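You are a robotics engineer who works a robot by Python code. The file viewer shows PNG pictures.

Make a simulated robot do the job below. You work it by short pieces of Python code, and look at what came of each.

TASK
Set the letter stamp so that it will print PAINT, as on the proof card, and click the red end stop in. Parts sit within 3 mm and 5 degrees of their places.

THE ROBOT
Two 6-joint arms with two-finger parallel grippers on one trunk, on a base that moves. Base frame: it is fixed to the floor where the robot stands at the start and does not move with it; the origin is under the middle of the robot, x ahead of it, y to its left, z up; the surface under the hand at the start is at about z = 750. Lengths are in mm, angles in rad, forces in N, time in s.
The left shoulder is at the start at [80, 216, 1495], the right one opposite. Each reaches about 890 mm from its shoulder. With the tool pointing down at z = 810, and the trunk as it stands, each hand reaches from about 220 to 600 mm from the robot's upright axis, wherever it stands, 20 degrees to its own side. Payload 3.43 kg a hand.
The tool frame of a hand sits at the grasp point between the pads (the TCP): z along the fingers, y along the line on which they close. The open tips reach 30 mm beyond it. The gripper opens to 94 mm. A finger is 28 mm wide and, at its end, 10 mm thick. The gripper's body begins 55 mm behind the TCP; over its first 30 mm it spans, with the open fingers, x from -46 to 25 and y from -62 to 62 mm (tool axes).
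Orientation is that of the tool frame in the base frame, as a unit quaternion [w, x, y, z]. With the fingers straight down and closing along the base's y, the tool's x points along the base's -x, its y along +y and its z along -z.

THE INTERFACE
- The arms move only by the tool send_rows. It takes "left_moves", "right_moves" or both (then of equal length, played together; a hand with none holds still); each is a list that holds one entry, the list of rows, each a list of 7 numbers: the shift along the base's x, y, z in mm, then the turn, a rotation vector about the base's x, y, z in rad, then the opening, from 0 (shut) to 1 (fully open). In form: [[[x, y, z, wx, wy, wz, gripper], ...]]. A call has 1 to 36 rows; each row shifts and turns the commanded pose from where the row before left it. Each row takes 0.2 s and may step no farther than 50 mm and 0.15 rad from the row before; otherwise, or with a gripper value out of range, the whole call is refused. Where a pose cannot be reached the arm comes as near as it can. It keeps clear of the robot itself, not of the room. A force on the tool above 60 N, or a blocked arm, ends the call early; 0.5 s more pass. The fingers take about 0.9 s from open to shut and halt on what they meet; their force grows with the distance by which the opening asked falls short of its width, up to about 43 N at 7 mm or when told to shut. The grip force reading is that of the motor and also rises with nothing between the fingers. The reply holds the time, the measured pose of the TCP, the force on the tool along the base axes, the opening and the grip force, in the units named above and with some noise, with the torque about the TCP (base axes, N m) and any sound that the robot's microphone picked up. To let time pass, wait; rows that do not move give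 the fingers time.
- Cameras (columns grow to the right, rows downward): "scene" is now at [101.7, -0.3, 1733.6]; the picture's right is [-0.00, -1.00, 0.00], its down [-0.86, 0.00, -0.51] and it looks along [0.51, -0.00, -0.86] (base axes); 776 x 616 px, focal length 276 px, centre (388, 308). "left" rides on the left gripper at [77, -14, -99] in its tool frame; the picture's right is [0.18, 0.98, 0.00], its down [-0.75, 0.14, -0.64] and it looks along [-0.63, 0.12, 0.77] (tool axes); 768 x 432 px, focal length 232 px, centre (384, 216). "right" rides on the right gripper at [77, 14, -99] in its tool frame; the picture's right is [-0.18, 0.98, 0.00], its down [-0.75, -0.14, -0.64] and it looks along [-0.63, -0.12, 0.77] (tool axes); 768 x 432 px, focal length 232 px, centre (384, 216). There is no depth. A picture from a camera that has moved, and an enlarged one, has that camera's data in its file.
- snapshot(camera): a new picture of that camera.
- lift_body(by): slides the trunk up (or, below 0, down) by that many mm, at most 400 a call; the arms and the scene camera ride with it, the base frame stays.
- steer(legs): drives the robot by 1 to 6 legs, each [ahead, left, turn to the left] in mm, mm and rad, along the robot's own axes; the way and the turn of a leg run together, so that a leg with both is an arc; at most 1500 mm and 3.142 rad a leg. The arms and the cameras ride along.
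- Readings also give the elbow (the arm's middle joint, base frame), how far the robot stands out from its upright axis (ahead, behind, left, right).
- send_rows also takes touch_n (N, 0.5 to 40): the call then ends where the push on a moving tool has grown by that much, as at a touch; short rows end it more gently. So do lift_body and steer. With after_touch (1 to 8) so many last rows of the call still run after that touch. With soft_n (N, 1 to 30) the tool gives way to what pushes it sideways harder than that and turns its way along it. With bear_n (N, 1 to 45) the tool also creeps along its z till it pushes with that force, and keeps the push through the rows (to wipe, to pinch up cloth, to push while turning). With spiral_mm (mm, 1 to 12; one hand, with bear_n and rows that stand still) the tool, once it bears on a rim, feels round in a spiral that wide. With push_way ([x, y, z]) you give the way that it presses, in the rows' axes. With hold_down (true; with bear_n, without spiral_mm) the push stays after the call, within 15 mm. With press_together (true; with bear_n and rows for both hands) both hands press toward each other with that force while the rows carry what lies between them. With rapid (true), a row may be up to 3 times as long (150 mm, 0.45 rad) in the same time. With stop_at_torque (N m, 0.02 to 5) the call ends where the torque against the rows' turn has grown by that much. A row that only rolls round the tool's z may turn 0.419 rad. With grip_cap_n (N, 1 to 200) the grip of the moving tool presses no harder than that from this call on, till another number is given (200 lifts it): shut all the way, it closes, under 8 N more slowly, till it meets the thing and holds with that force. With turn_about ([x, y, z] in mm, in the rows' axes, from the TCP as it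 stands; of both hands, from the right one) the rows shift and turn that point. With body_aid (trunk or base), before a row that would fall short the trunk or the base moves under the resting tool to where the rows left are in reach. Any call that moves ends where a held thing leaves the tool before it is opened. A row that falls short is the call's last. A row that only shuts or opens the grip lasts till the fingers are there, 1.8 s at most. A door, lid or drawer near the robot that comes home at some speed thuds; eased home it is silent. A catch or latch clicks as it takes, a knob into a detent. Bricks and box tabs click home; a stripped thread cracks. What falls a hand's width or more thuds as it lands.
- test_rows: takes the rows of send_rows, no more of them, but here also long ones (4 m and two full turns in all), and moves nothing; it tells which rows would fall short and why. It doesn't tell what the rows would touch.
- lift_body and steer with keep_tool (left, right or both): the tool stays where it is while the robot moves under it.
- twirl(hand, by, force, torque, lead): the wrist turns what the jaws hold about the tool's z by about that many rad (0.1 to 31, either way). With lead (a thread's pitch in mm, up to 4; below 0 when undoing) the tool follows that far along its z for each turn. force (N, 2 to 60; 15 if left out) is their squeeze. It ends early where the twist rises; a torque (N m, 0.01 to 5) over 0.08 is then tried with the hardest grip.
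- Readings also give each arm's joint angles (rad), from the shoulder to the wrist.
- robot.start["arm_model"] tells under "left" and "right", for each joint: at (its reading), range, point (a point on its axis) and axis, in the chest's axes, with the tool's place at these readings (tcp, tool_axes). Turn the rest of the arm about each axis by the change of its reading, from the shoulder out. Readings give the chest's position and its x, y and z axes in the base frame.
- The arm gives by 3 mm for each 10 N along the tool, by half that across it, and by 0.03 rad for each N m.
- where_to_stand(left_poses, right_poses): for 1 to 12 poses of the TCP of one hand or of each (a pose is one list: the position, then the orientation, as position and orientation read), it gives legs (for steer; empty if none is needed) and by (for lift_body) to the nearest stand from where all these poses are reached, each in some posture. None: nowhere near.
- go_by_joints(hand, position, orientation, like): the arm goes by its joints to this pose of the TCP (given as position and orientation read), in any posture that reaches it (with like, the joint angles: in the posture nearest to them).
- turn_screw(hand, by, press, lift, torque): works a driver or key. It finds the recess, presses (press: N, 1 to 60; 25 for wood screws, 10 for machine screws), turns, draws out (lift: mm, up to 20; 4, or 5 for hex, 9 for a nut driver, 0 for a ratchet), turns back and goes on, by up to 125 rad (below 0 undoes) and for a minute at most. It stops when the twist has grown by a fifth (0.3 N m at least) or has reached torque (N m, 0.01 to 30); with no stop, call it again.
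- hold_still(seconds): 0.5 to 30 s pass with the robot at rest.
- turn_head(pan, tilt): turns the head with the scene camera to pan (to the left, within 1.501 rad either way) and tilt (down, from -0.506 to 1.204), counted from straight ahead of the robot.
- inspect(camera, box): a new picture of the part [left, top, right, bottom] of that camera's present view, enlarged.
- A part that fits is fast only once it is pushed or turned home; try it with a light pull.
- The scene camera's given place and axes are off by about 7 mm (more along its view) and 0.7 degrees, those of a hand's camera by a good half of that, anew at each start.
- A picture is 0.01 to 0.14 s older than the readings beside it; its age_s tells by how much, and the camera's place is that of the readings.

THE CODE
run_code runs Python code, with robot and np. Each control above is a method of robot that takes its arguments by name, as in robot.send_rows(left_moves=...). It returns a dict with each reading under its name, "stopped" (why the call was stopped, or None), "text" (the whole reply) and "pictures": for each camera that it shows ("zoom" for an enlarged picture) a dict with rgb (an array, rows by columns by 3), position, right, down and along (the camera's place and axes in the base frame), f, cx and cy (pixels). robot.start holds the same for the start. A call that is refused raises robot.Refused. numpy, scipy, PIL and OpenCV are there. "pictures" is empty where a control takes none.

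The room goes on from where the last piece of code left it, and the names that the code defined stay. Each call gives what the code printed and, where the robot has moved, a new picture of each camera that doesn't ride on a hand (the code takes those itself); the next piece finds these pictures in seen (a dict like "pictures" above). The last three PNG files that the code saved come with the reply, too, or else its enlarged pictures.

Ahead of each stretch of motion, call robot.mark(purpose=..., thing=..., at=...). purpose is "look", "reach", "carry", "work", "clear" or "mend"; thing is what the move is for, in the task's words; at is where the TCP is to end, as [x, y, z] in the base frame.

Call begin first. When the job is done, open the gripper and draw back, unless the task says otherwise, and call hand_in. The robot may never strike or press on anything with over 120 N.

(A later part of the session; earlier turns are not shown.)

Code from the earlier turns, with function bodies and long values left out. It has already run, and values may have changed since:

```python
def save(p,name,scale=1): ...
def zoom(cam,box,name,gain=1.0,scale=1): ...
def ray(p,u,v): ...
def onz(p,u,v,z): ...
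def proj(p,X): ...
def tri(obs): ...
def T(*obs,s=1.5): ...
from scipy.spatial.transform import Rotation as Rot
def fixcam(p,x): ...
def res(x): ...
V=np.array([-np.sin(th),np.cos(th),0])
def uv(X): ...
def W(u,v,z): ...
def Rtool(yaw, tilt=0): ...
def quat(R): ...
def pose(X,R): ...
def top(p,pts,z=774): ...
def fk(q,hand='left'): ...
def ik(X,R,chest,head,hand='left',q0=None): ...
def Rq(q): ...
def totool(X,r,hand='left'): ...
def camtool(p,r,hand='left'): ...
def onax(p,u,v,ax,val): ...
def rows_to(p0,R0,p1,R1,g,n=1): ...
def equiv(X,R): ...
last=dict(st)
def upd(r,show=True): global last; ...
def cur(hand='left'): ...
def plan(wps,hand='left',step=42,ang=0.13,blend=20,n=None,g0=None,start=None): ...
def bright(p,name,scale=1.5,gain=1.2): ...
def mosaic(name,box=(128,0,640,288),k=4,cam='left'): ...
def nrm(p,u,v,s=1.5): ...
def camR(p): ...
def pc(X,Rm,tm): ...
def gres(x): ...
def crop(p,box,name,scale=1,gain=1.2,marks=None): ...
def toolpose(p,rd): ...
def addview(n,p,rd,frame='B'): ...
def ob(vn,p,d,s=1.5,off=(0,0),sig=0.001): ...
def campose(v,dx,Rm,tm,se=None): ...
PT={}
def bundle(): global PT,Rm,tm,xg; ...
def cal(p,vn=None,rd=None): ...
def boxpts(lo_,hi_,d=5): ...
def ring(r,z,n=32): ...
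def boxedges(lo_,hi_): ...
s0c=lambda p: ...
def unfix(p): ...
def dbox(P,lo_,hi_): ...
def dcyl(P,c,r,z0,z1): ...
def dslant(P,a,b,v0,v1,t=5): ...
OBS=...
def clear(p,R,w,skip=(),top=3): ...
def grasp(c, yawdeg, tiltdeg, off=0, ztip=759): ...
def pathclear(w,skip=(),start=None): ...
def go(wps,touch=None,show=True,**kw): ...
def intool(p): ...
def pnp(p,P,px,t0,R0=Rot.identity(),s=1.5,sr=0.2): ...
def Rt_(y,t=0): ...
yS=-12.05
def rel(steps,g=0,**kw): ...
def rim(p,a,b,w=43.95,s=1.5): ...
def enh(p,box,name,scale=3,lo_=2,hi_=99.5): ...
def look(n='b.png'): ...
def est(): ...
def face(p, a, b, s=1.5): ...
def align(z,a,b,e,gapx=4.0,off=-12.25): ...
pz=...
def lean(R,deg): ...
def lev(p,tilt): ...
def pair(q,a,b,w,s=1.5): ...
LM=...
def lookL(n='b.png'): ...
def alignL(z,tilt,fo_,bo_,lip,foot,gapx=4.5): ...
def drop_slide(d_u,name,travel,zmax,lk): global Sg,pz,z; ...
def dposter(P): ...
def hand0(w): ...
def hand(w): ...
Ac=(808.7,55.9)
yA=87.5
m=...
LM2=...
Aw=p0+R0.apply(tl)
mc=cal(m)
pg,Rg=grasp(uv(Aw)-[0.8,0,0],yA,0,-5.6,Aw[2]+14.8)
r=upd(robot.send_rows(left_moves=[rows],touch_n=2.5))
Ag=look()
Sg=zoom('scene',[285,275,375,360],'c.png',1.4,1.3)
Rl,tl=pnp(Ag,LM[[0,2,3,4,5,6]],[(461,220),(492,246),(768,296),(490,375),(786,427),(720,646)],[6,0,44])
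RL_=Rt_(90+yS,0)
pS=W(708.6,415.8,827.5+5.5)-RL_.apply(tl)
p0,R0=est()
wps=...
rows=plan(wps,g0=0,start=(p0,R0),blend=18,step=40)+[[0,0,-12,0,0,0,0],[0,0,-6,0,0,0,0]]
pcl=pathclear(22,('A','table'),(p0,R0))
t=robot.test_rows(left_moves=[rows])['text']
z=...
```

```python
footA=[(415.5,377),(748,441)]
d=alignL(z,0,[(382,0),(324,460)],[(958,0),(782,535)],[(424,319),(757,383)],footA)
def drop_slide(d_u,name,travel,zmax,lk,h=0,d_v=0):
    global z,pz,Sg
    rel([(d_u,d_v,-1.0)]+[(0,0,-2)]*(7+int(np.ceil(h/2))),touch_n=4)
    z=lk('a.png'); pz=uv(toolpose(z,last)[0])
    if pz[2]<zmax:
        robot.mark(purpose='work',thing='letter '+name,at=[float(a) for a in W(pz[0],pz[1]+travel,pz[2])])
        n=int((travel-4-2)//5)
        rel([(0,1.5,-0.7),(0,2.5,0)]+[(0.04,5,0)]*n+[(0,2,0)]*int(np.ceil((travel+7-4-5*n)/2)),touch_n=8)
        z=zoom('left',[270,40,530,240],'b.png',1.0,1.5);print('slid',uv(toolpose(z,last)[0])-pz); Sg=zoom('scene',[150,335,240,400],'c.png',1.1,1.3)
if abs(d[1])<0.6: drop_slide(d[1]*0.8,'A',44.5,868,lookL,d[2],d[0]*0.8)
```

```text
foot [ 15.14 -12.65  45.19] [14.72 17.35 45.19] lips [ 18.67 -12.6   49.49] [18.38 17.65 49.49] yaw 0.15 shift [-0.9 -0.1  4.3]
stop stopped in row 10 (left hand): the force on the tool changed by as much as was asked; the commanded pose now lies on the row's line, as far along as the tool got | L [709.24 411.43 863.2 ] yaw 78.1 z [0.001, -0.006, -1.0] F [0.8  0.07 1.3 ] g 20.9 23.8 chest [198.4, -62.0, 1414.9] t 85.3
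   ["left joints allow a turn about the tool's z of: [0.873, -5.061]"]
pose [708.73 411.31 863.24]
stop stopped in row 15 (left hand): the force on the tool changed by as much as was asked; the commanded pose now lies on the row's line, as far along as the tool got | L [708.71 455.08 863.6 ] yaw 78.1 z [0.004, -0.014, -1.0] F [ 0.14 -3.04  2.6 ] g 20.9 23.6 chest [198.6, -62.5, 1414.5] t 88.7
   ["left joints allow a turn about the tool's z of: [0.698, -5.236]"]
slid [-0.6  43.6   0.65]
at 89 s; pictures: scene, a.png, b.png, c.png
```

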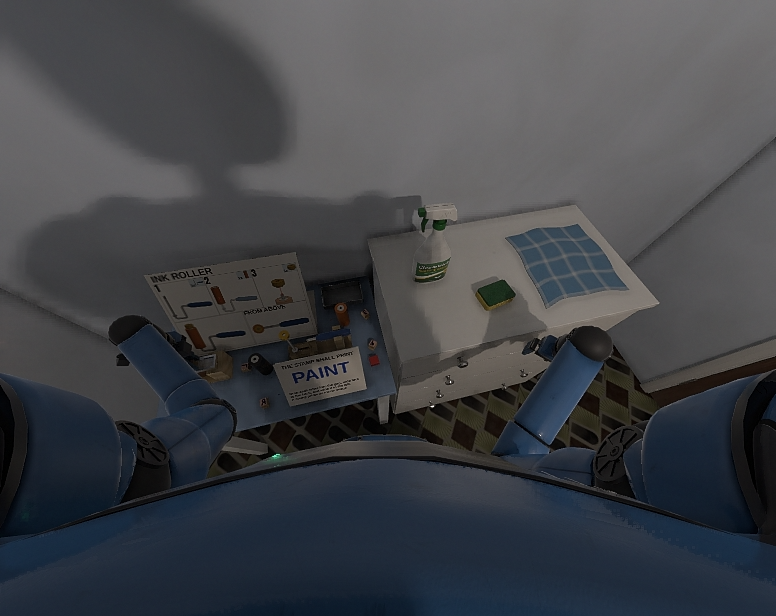

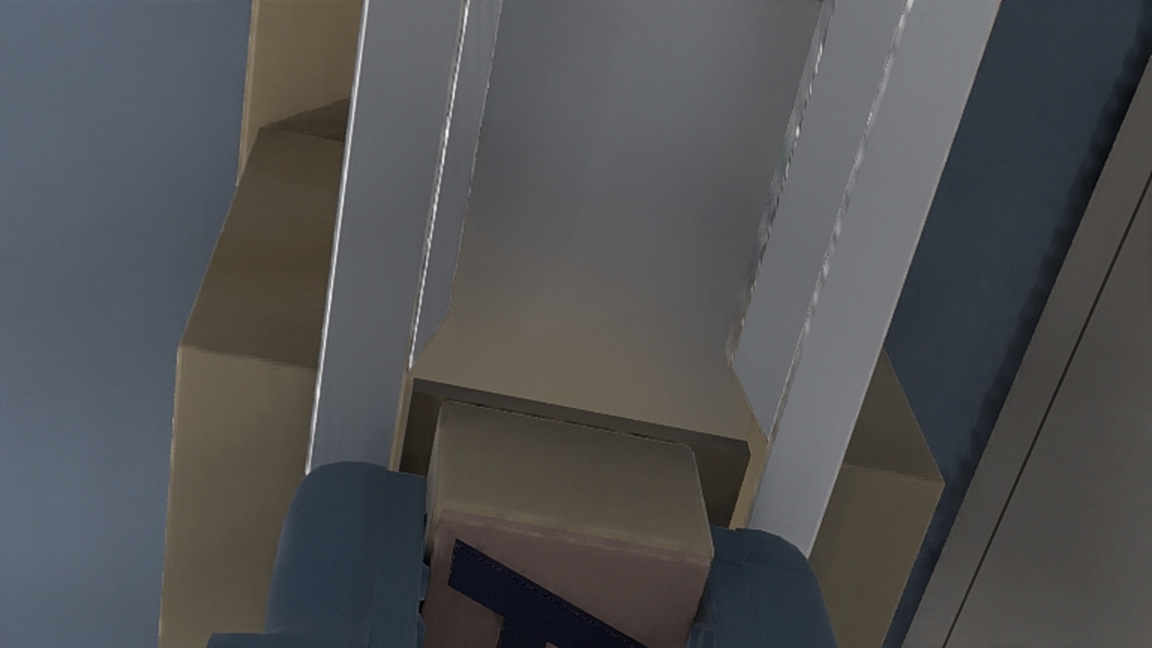

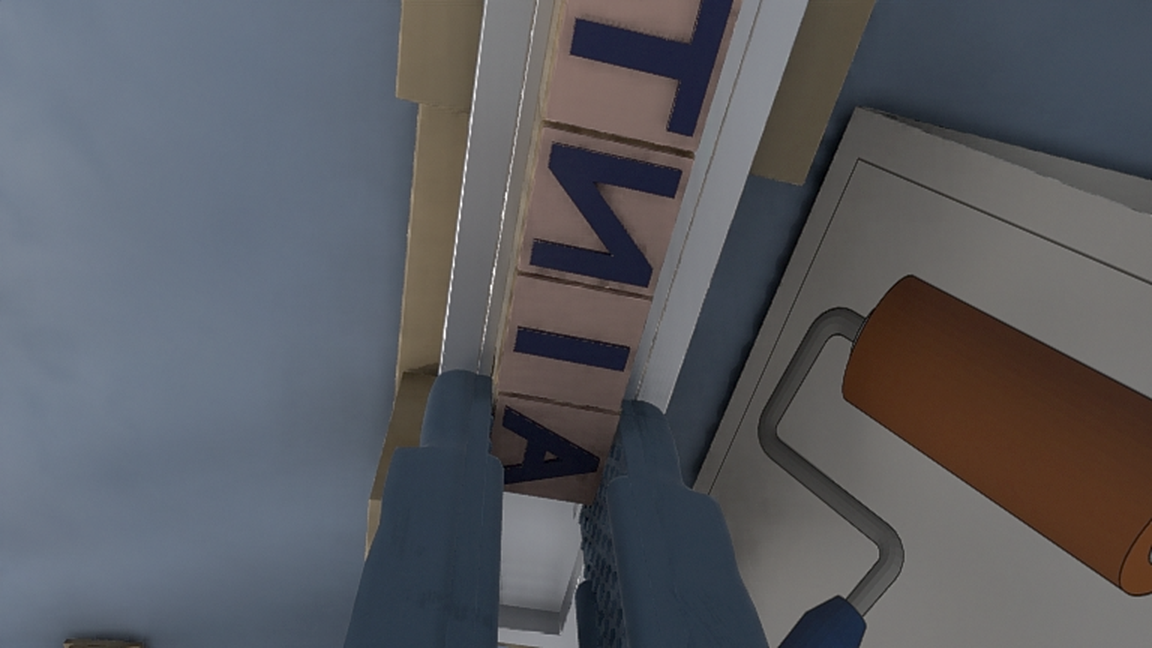

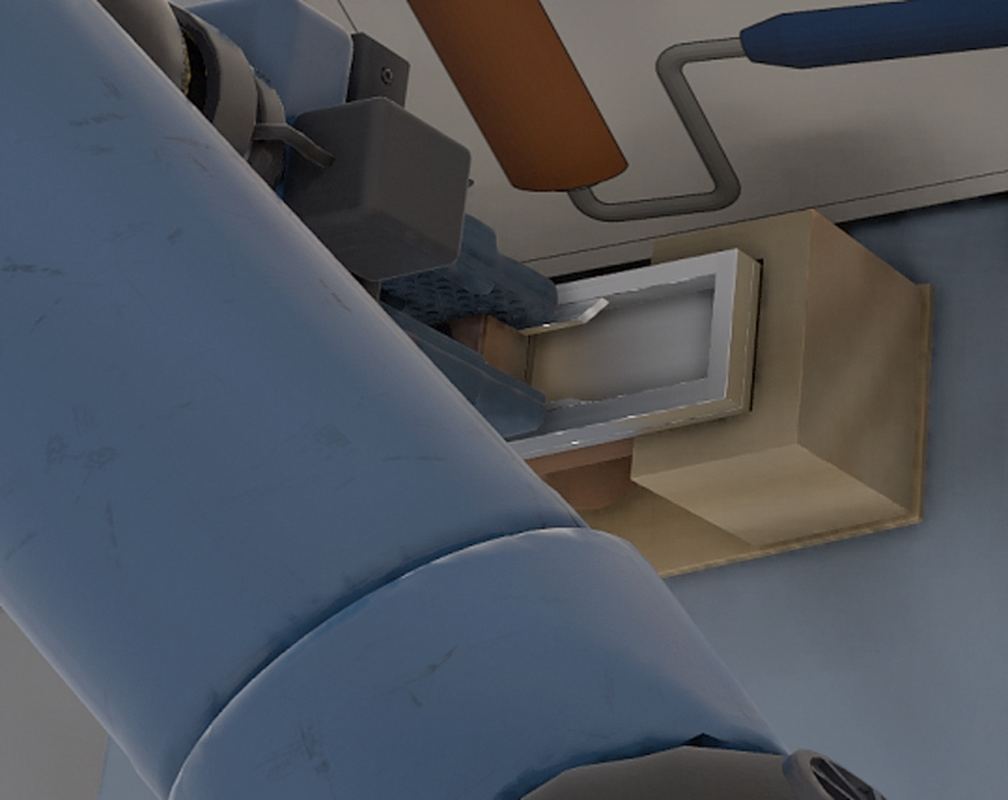

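```python
del OBS['A']; OBS['set']=lambda P:dbox(P,[697,450,800],[720,533,845]);HELD=None
Pc=(678.95,-88.9);yP=34.8;tP=-4
pg,Rg=grasp(Pc,yP,tP,5,760.5);ax=-Rg.as_matrix()[:,2];print(clear(pg,Rg,37,('P','table')))
robot.mark(purpose='clear',thing='letter A',at=[float(a) for a in cur()[0]+[0,0,35]])
upd(robot.send_rows(left_moves=[[[0,0,0,0,0,0,0.39]]]))
p0,R0=est()
wps=[(p0+[0,0,35],R0,0.39),(W(720,340,953),lean(Rt_(68),3),0.39),(W(725,130,958),lean(Rt_(50,-2),4),0.39),(W(692,-62,950),Rg,0.39),(pg+ax*70+6*V,Rg,0.39),(pg+ax*24+1*V,Rg,0.39)]
rows=plan(wps,g0=0.39,start=(p0,R0),blend=18,step=40)
pcl=pathclear(37,('P','table','set'),(p0,R0));print(len(rows),pcl);t=robot.test_rows(left_moves=[rows])['text'];print(t)
if 'short' not in t and pcl[0][0]>10:
    robot.mark(purpose='reach',thing='letter P',at=[float(a) for a in pg])
    upd(robot.send_rows(left_moves=[rows]));print(uv(wps[-1][0]))
    m=mosaic('preP',(0,0,768,324),4); bright(m,'a.png',0.5,1.1)
    z=zoom('left',[325,125,453,197],'b.png',1.1,1.5);z['rd']=dict(last);print(uv(toolpose(z,last)[0]))
    Sg=zoom('scene',[155,335,245,400],'c.png',1.1,1.3)
```

```text
[(15.1, 'fing', 'X'), (19.7, 'cam', 'handle'), (20.1, 'body', 'handle')]
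stop None | L [709.09 454.75 863.2 ] yaw 78.0 z [0.003, -0.013, -1.0] F [-0.13 -0.34  0.1 ] g 37.0 0.0 chest [198.5, -61.6, 1413.6] t 90.1
   ['left_mean force: [0.1, -0.44, 0.47]', 'right_mean force: [-0.5, -0.29, -0.11]', "left joints allow a turn about the tool's z of: [0.698, -5.236]"]
19 [(13.3, 'fing', 'stamp'), (16.0, 'body', 'slab'), (21.1, 'fing', 'nut'), (30.5, 'fing', 'card')]
every row is in reach
stop None | L [684.53 -79.75 814.2 ] yaw 35.1 z [-0.041, -0.049, -0.998] F [ 0.4  -0.43  0.  ] g 37.0 0.1 chest [198.4, -61.8, 1413.6] t 94.4
   ["left joints allow a turn about the tool's z of: [1.222, -4.712]"]
[684.95 -81.5  814.37]
[684.05 -79.7  814.4 ]
at 94 s; pictures: scene, a.png, b.png, c.png
```

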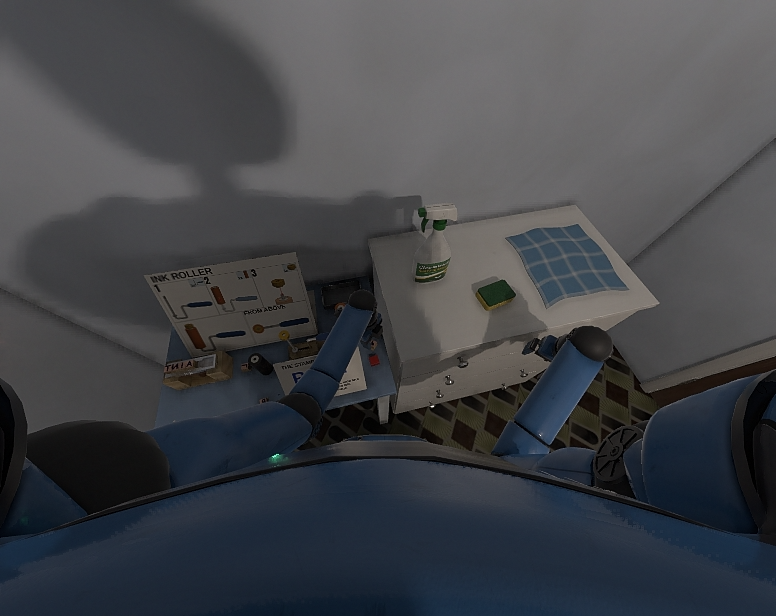

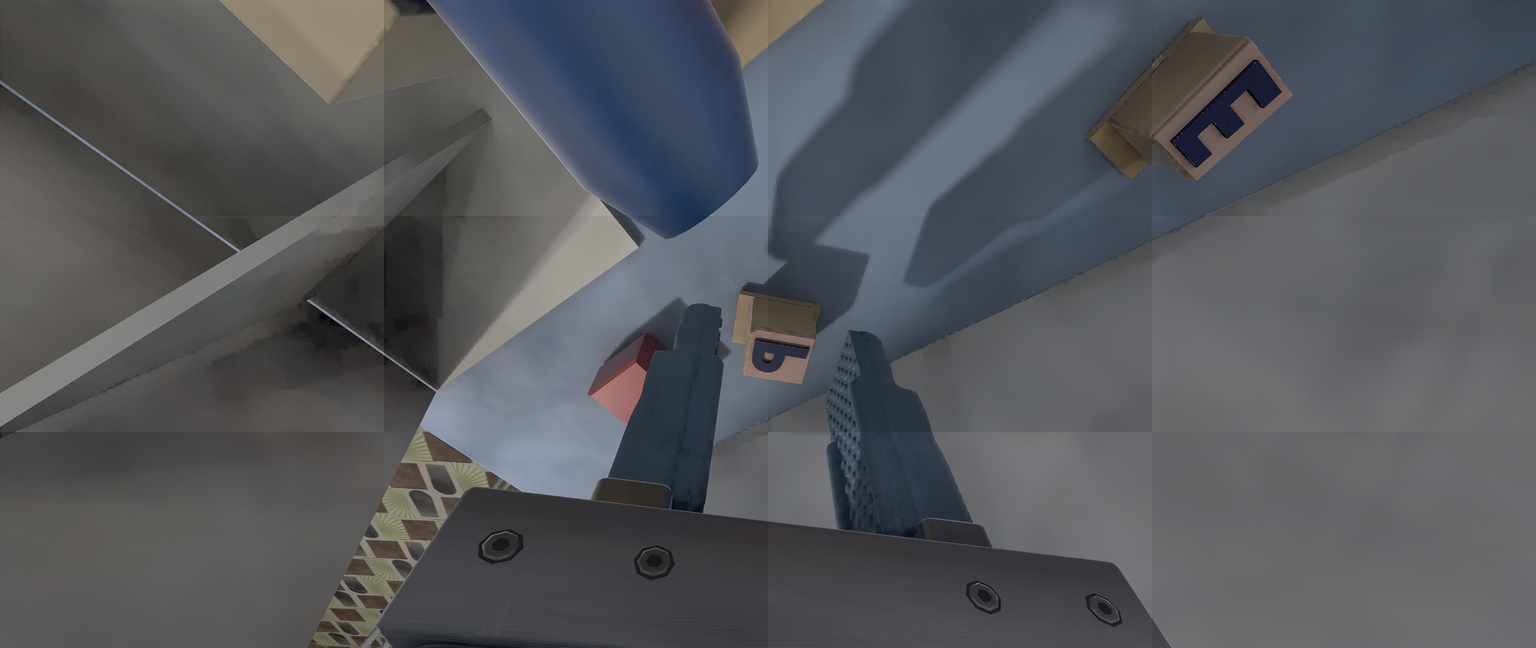

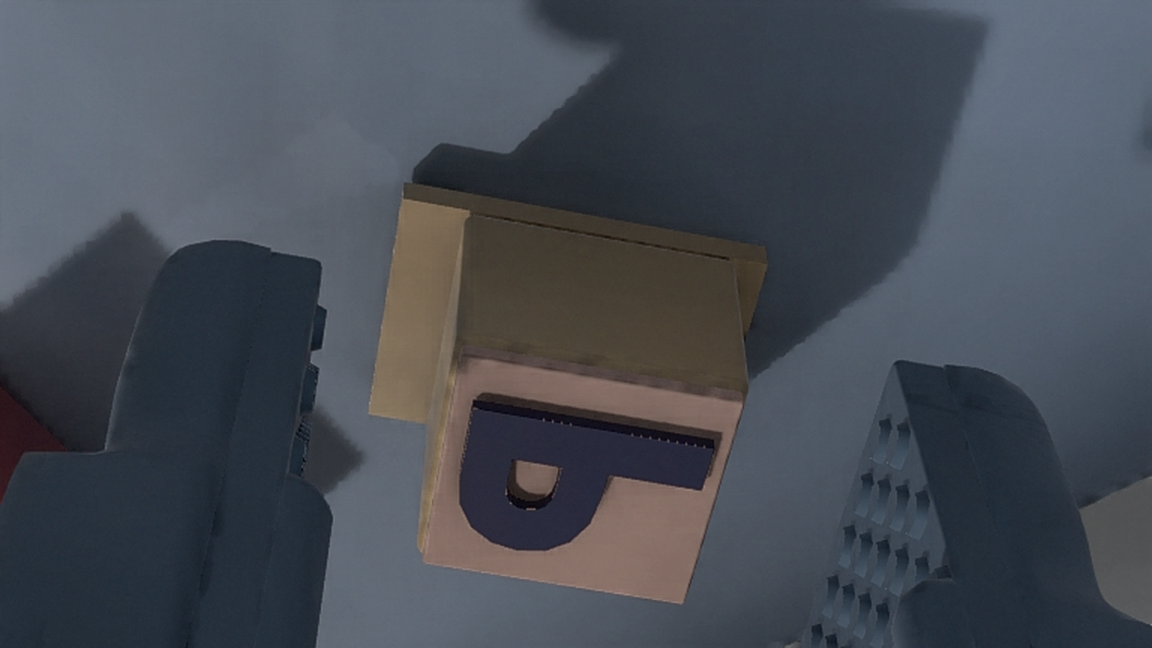

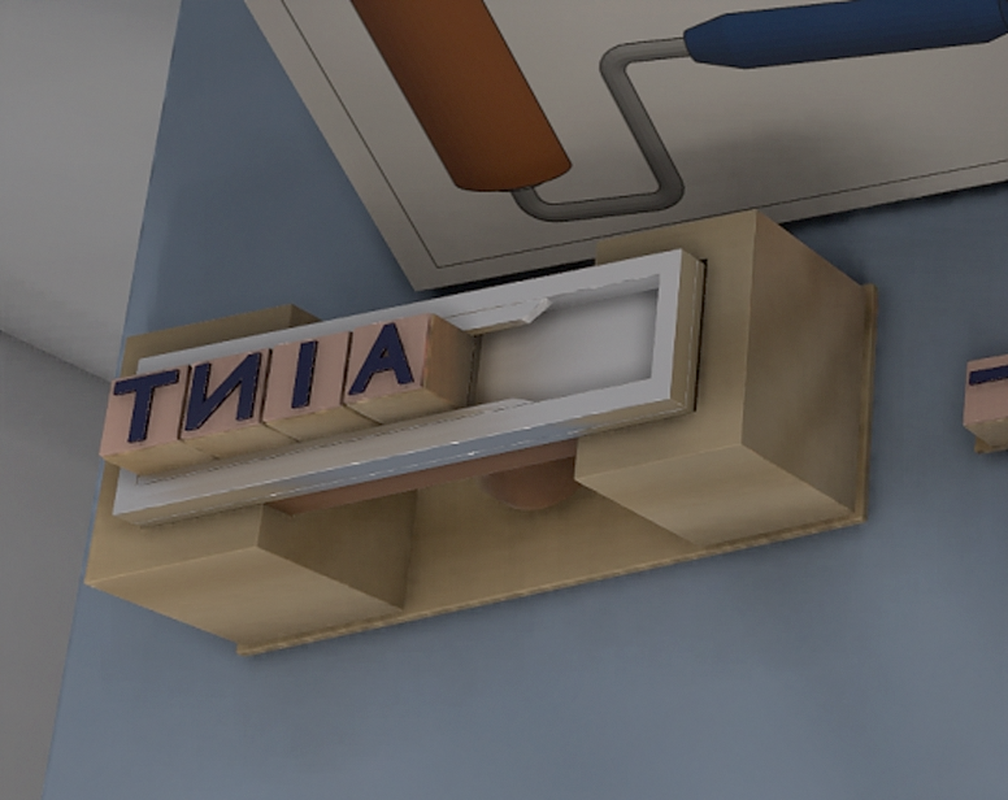

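```python
LMR=np.array([[10,-16.2,0],[10,13.8,0],[10,-16.2,-3],[-10,-16.2,-3],[9.9,-11,-3.2],[9.9,11,-3.2],[9.55,-10.4,-24.2],[9.55,10.4,-24.2],[-9.55,10.4,-24.2],[-9.55,-10.4,-24.2]])
RlP,tlP=pnp(z,LMR,[(405,182),(765,248),(403,198),(368,413),(467,215),(735,262),(460,356),(743,402),(683,603),(423,562)],[-5,0,67],Rot.from_rotvec([0,np.radians(-tP),0]))
p0,R0=est();Pw=p0+R0.apply(tlP);print(uv(Pw))
# glyph corners in the letter's frame, for the in-hand check
qz=intool(z);glP=[]
for a in [(472,406),(713,447),(702,490)]:
    o,d_=ray(qz,a[0]/1.5,a[1]/1.5);o=RlP.inv().apply(o-tlP);d_=RlP.inv().apply(d_);glP.append(o+d_*(-25.2-o[2])/d_[2])
pg,Rg=grasp(uv(Pw+Rt_(yP).apply([0,-0.8,0])),yP,tP,5,Pw[2]+13.3);print(uv(pg),clear(pg,Rg,37,('P','table')))
rows=plan([(pg,Rg,0.39)],g0=0.39,start=(p0,R0),step=11)+[[0,0,0,0,0,0,0.0]]
upd(robot.send_rows(left_moves=[rows],grip_cap_n=25))
Pg=zoom('left',[315,140,459,221],'b.png',1.2,1.5)
```

```text
rot deg [-0.31 -1.    0.11] t [-6.27  2.43 67.18] sd [0.21 0.24 0.18] [0.17 0.07 0.35] rms 0.94
[678.75 -89.16 747.75]
[683.02 -83.44 790.98] [(14.4, 'fing', 'X'), (19.7, 'cam', 'handle'), (20.4, 'body', 'handle')]
stop None | L [682.94 -85.71 790.4 ] yaw 34.6 z [-0.045, -0.046, -0.998] F [-0.08  0.39  0.3 ] g 21.1 23.8 chest [198.6, -62.1, 1413.6] t 96.6
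   ["left joints allow a turn about the tool's z of: [1.222, -4.712]"]
at 97 s; pictures: scene, b.png
```

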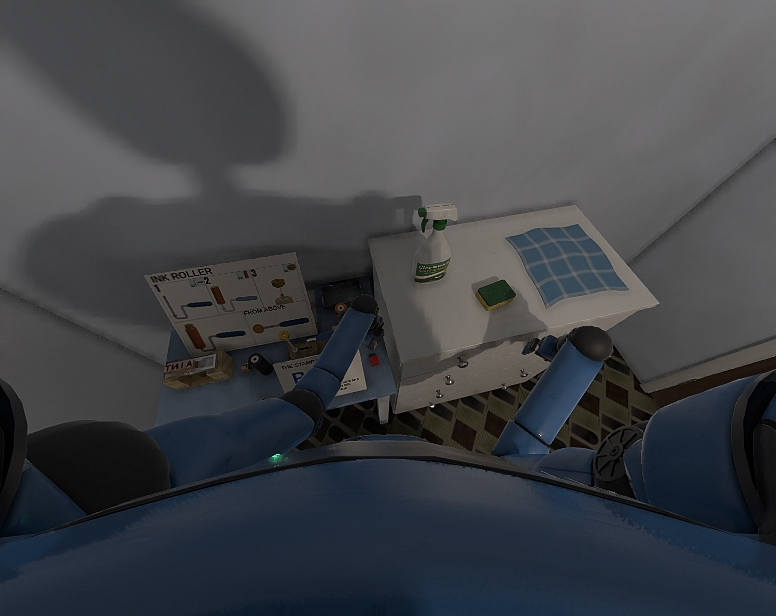

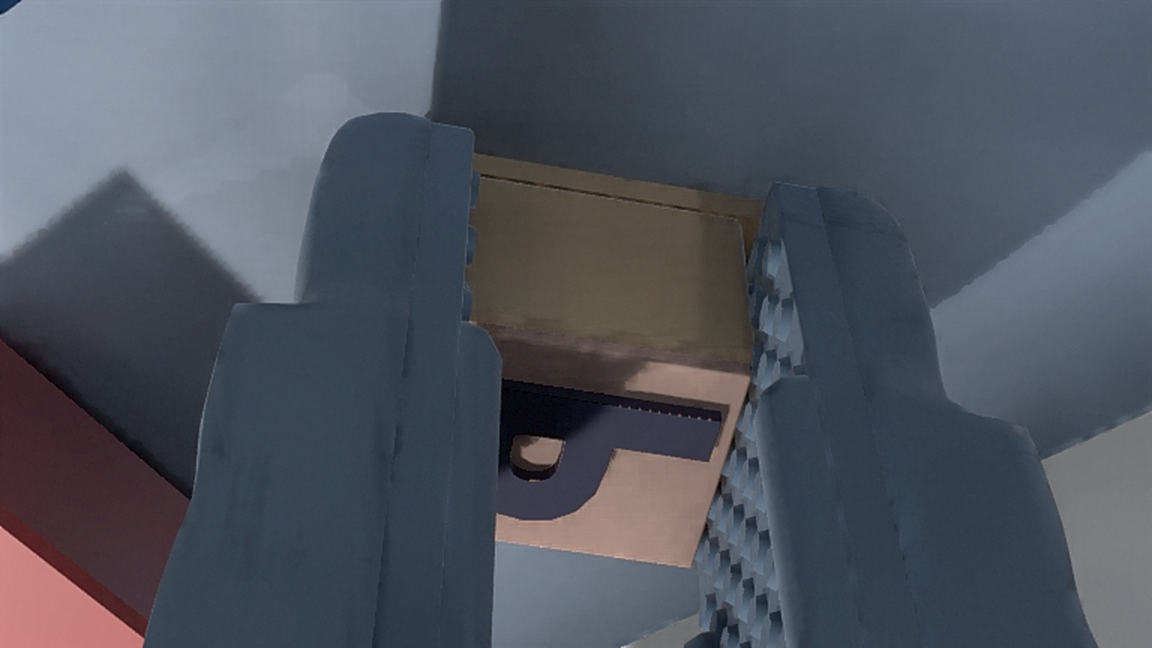

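```python
q=lev(Pg,tP);eP=onax(q,741/1.5,221/1.5,2,39.6);print(eP,onax(q,690/1.5,568/1.5,2,18.6),onax(q,749/1.5,378/1.5,2,18.6))
Q=Rot.from_rotvec([0,np.radians(tP),0]);print('finger lead',Q.apply([[-14,0,30],[-14,0,18]]))
HELD=Q.inv().apply(boxpts([eP[0]-20,-15.5,19],[eP[0],14.5,43]))
RS=Rt_(270+yS,tP);pS=W(708.6,411.6+(eP[0]-4.47),875.5)
p0,R0=est()
wps=[(p0+ax*70+6*V,R0,0),(W(700,-60,935),Rt_(62,tP),0),(W(735,10,962),lean(Rt_(105,tP),3),0),(W(765,170,958),lean(Rt_(175,0),3),0),(W(716,380,930),Rt_(250,tP),0),(pS+[0,0,16]+W(0.5,1.5,0),RS,0)]
rows=plan(wps,g0=0,start=(p0,R0),blend=18,step=40,ang=0.143)+[[0,0,-10,0,0,0,0],[0,0,-6,0,0,0,0]]
pcl=pathclear(22,('P','table'),(p0,R0));print(len(rows),pcl);t=robot.test_rows(left_moves=[rows])['text'];print(t)
if 'short' not in t and pcl[0][0]>9:
    robot.mark(purpose='carry',thing='letter P',at=[float(a) for a in pS-[0,0,13]])
    upd(robot.send_rows(left_moves=[rows]));print(uv(pS))
    z=look();enh(z,[200,80,640,320],'c.png',3)
```

```text
[ 2.28 11.9  39.6 ] [-16.89  11.38  18.6 ] [ 2.17 11.24 18.6 ]
finger lead [[-16.06   0.    28.95]
 [-15.22   0.    16.98]]
33 [(16.1, 'body', 'slab'), (19.8, 'fing', 'X'), (21.7, 'held', 'set'), (26.4, 'fing', 'handle')]
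every row is in reach
stop None | L [709.47 413.22 874.8 ] yaw -102.3 z [-0.002, 0.076, -0.997] F [-0.36 -0.69 -0.7 ] g 21.1 23.5 chest [198.5, -61.7, 1413.6] t 103.6
   ["left joints allow a turn about the tool's z of: [4.014, -1.92]"]
[708.6  409.41 875.5 ]
pose [709.37 412.18 874.64]
at 104 s; pictures: scene, b.png, c.png
```

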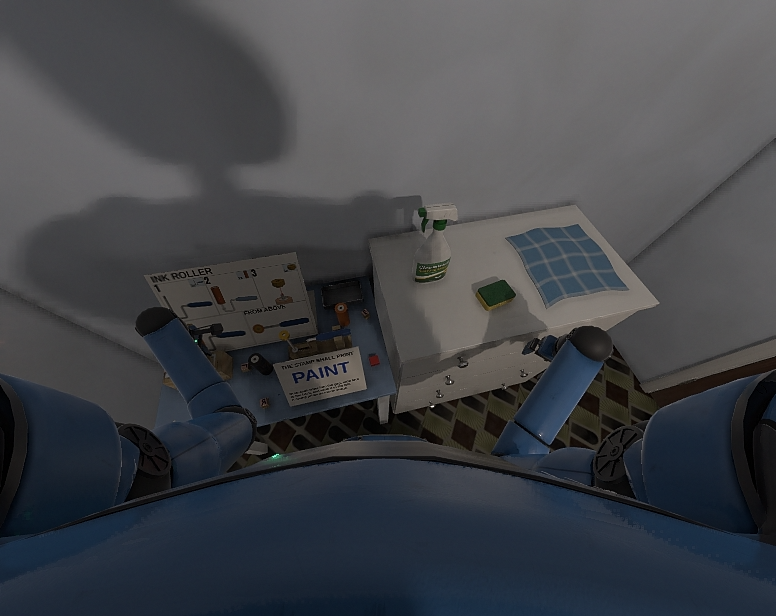

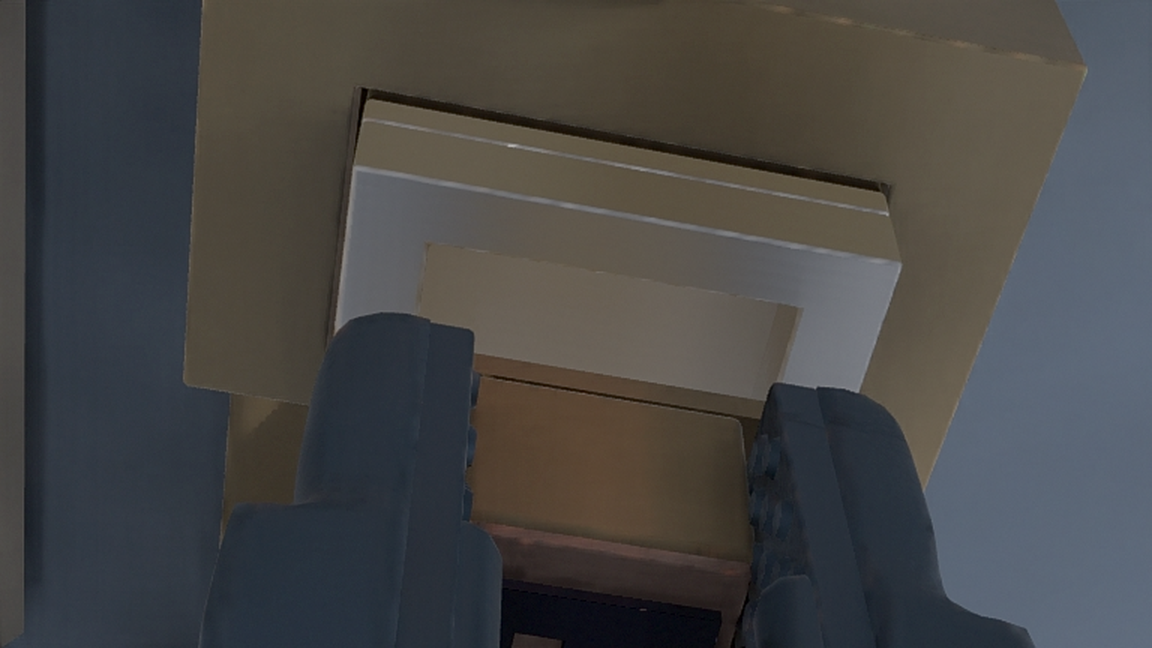

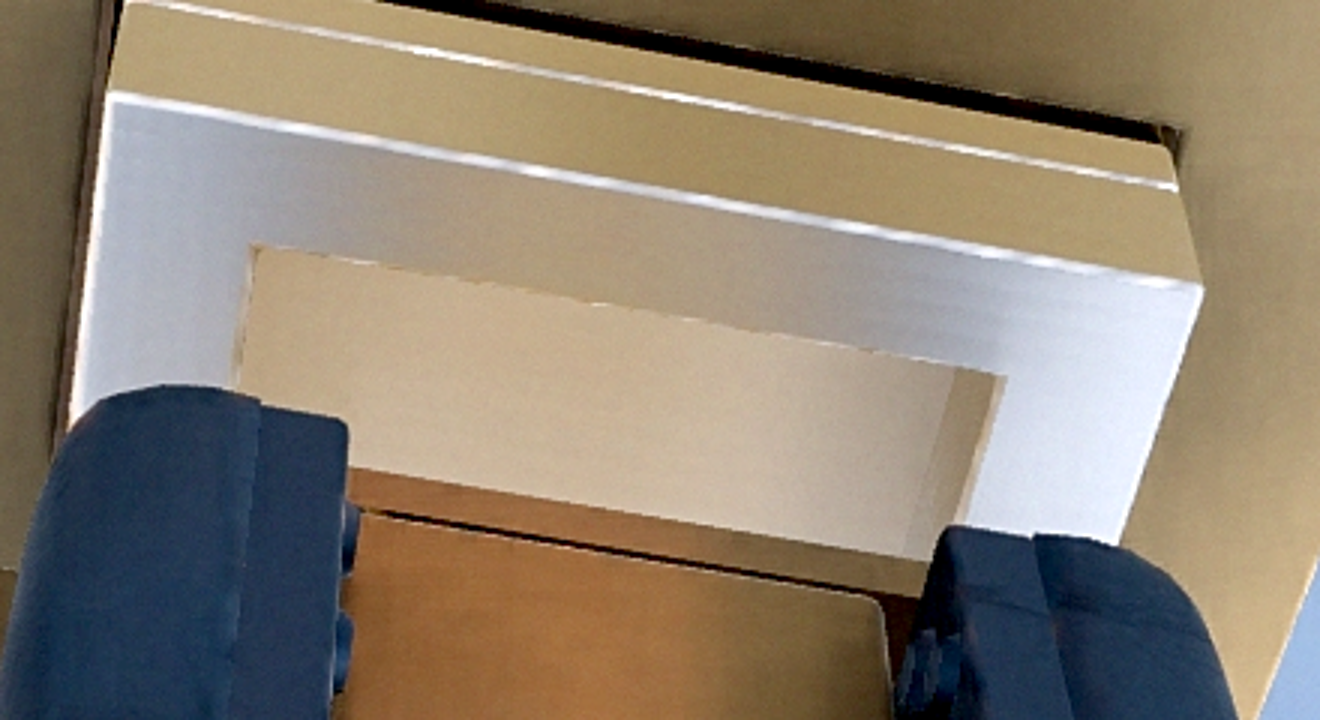

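```python
def alignR(z,tilt,a,b,e,gapx=4.0,off=-12.25):
    A,Bq=pair(lev(z,tilt),a,b,43.95);c=(A+Bq)/2
    d=np.array([c[0]-5.25-gapx-e[0],c[1]-(e[1]+off),c[2]-(e[2]+3.3)])
    print('rim',c,'yaw',np.degrees(np.arctan2(A[0]-Bq[0],Bq[1]-A[1])).round(2),'tool-shift',d); return d
d=alignR(z,tP,(353,165),(902,264),eP)
rel([(-d[1],-d[0],-1.5),(0,0,-max(0,d[2]-2.5))])
z=look();enh(z,[200,80,640,320],'c.png',3)
```

```text
rim [14.37  0.47 46.92] yaw -0.01 tool-shift [2.84 0.82 4.02]
stop None | L [708.65 407.93 871.4 ] yaw -102.3 z [-0.002, 0.076, -0.997] F [-0.51 -0.01  0.2 ] g 21.1 23.3 chest [198.4, -61.7, 1413.6] t 104.2
   ["left joints allow a turn about the tool's z of: [4.014, -1.92]"]
pose [708.95 407.54 871.11]
at 104 s; pictures: scene, b.png, c.png
```

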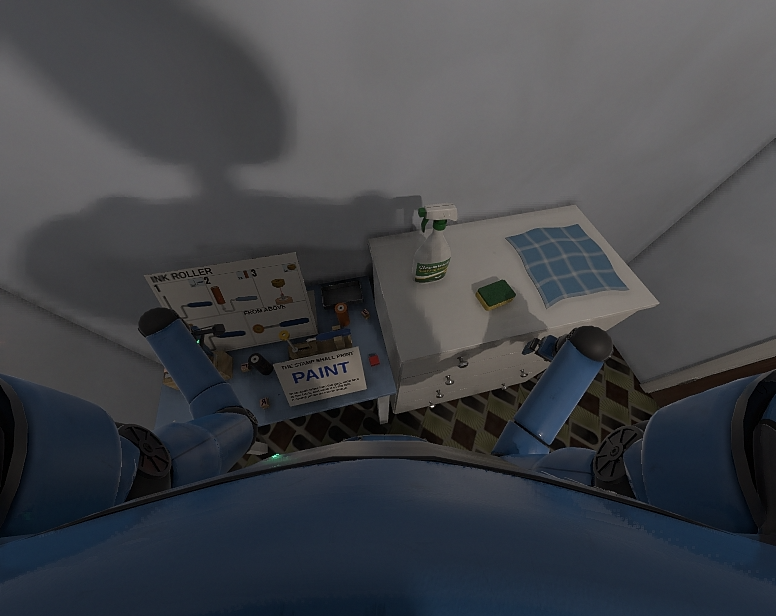

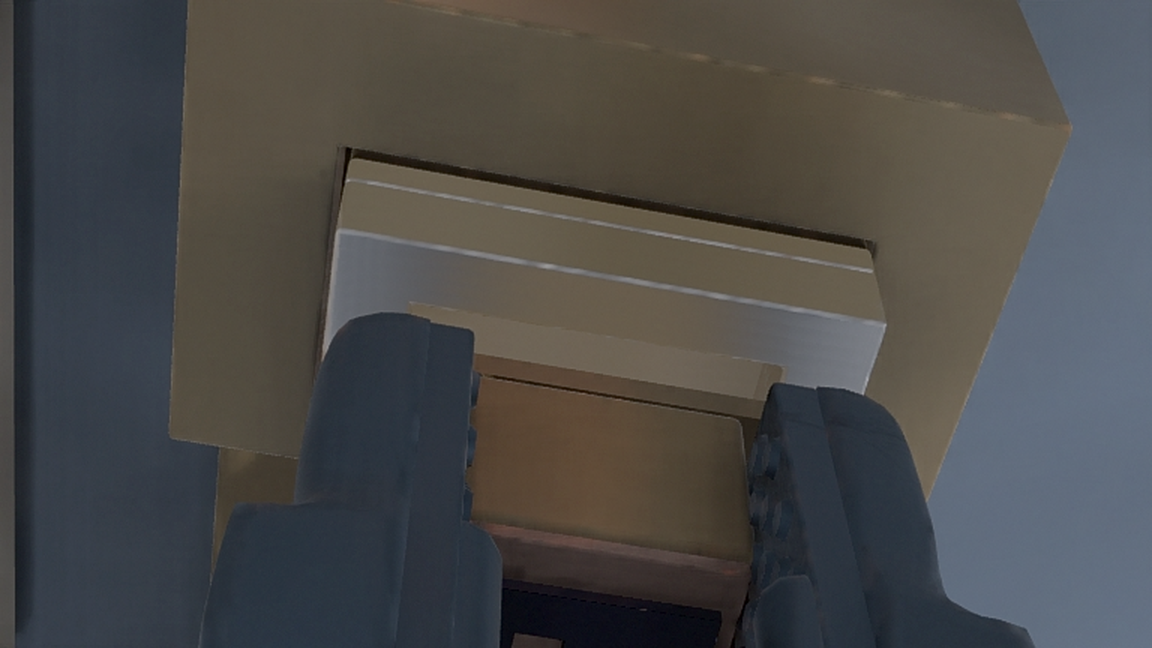

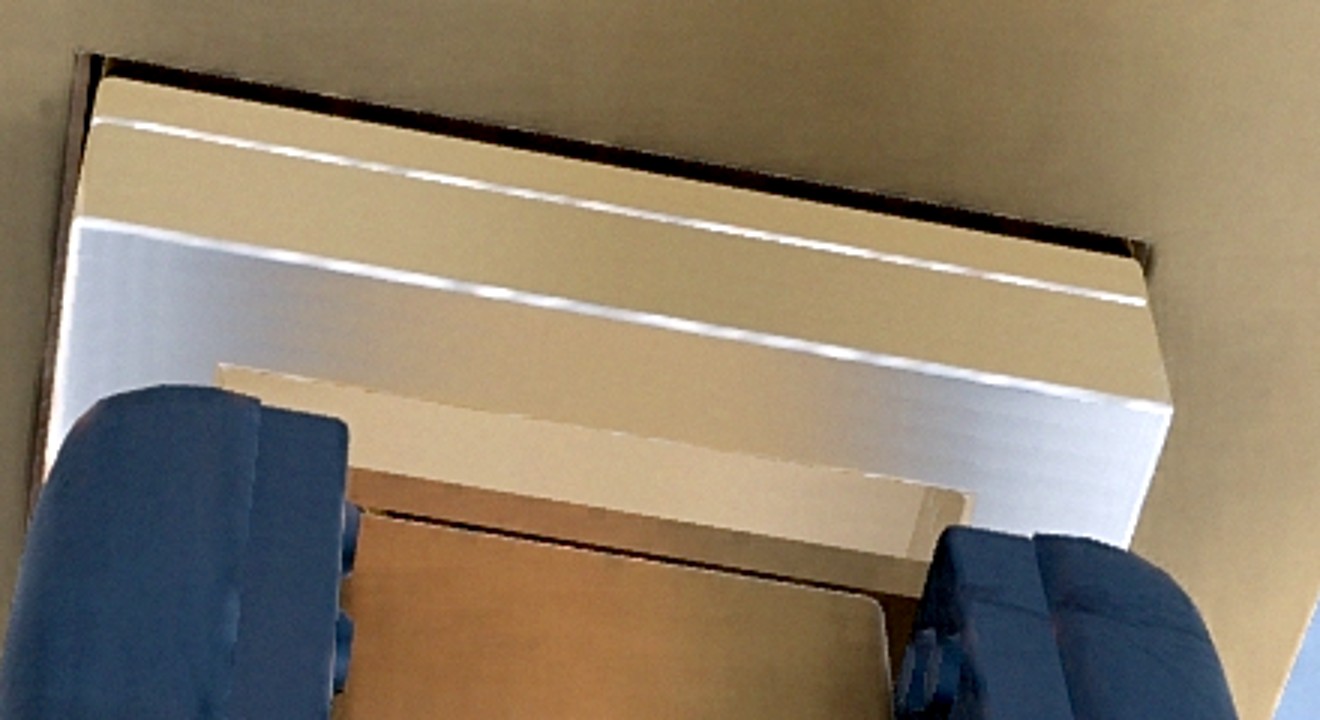

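```python
d=alignR(z,tP,(336,227),(886.5,325),eP)
if abs(d[1])<0.5: drop_slide(-d[1]*0.7,'P',26,865,look,0,-d[0]*0.4)
zP=zoom('left',[310,70,486,169],'b.png',1.0,1.5);zP['rd']=dict(last)
```

```text
rim [10.87 -0.13 43.29] yaw 0.1 tool-shift [-0.65  0.21  0.39]
stop stopped in row 4 (left hand): the force on the tool changed by as much as was asked; the commanded pose now lies on the row's line, as far along as the tool got | L [708.68 408.75 869.1 ] yaw -102.3 z [-0.002, 0.076, -0.997] F [-0.59 -1.05  0.3 ] g 21.1 23.6 chest [198.5, -61.7, 1413.6] t 105.5
   ["left joints allow a turn about the tool's z of: [4.014, -1.92]"]
pose [709.09 408.68 869.18]
at 106 s; pictures: scene, a.png, b.png
```

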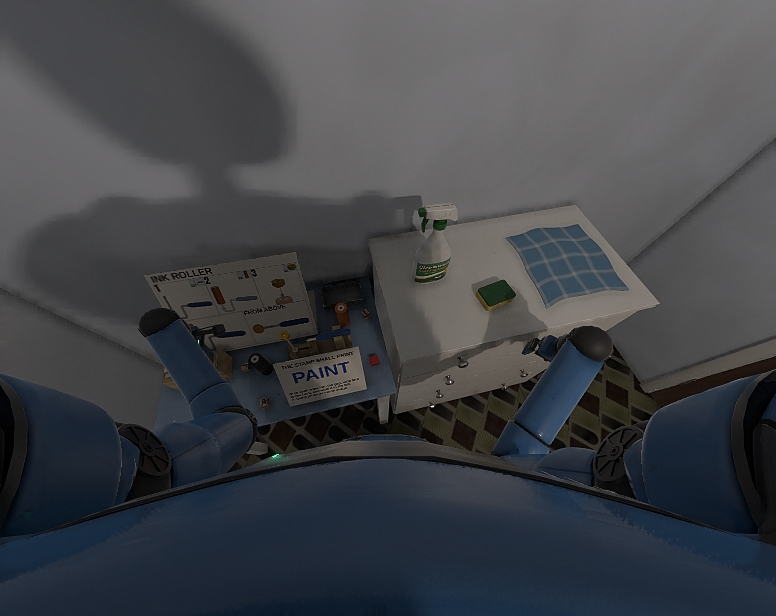

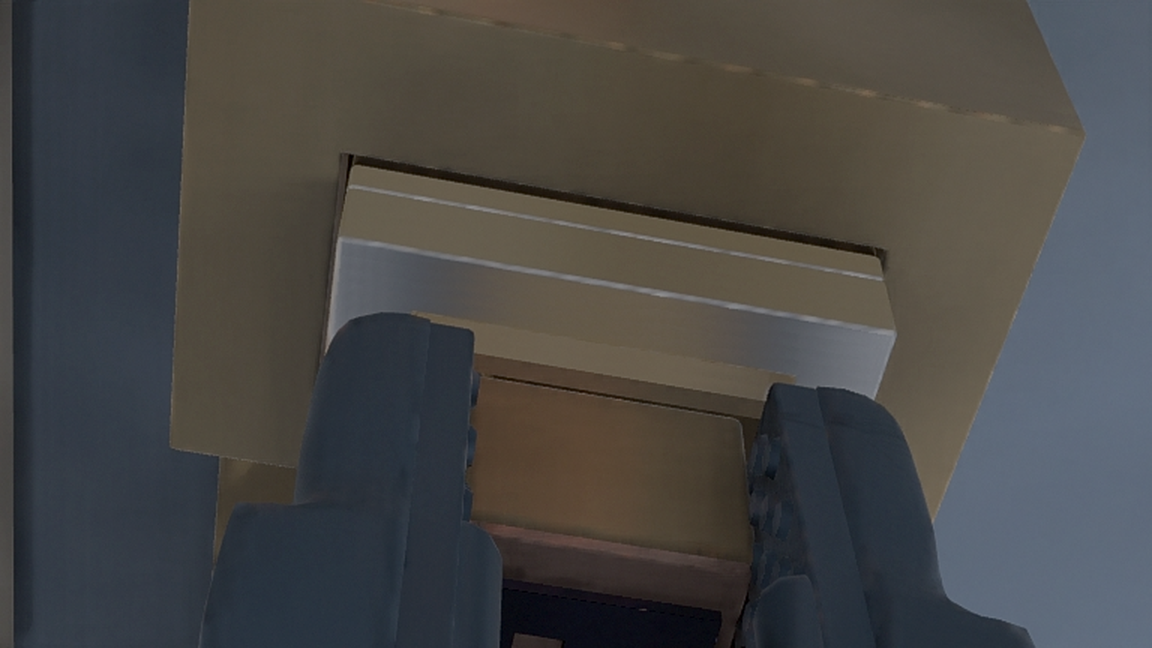

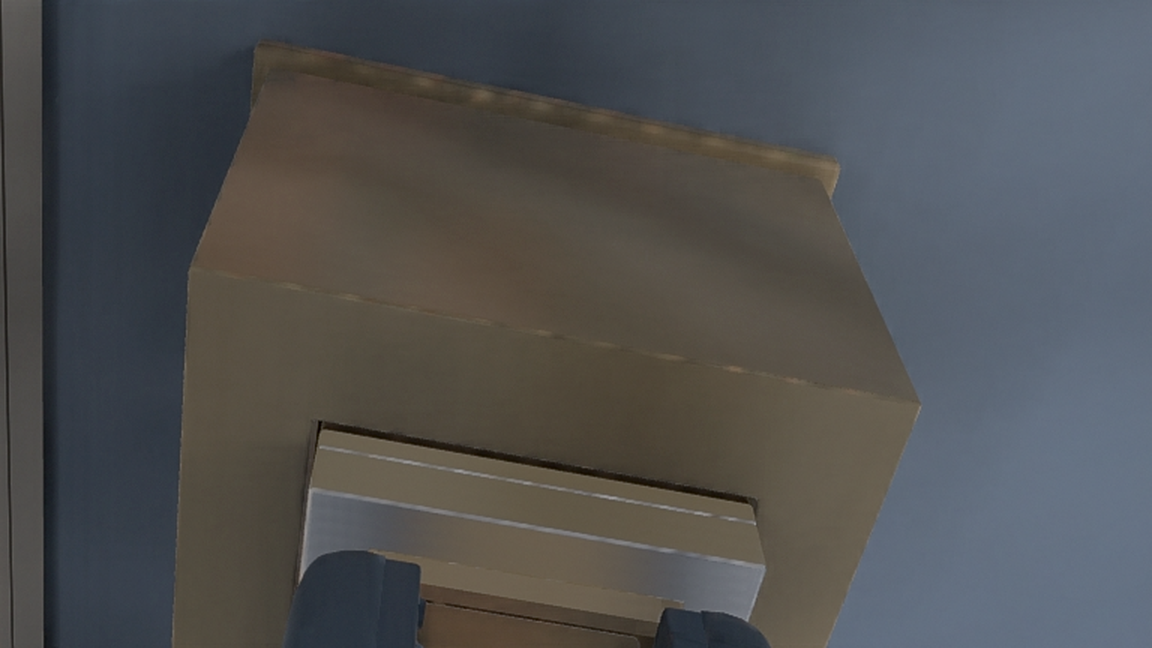

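```python
d=alignR(z,tP,(338,235),(897,333),eP)
if 0.1<d[1]<1:
    rel([(-d[1]-0.15,0.3,0.4)])
    z=look();enh(z,[200,80,640,320],'c.png',3)
```

```text
rim [11.57  0.19 40.85] yaw -0.04 tool-shift [ 0.04  0.54 -2.05]
stop None | L [708.19 408.65 869.  ] yaw -102.3 z [-0.002, 0.076, -0.997] F [-0.08  0.39 -0.2 ] g 21.1 23.2 chest [198.5, -61.7, 1413.6] t 105.9
   ["left joints allow a turn about the tool's z of: [4.014, -1.92]"]
pose [708.28 409.36 869.61]
at 106 s; pictures: scene, b.png, c.png
```

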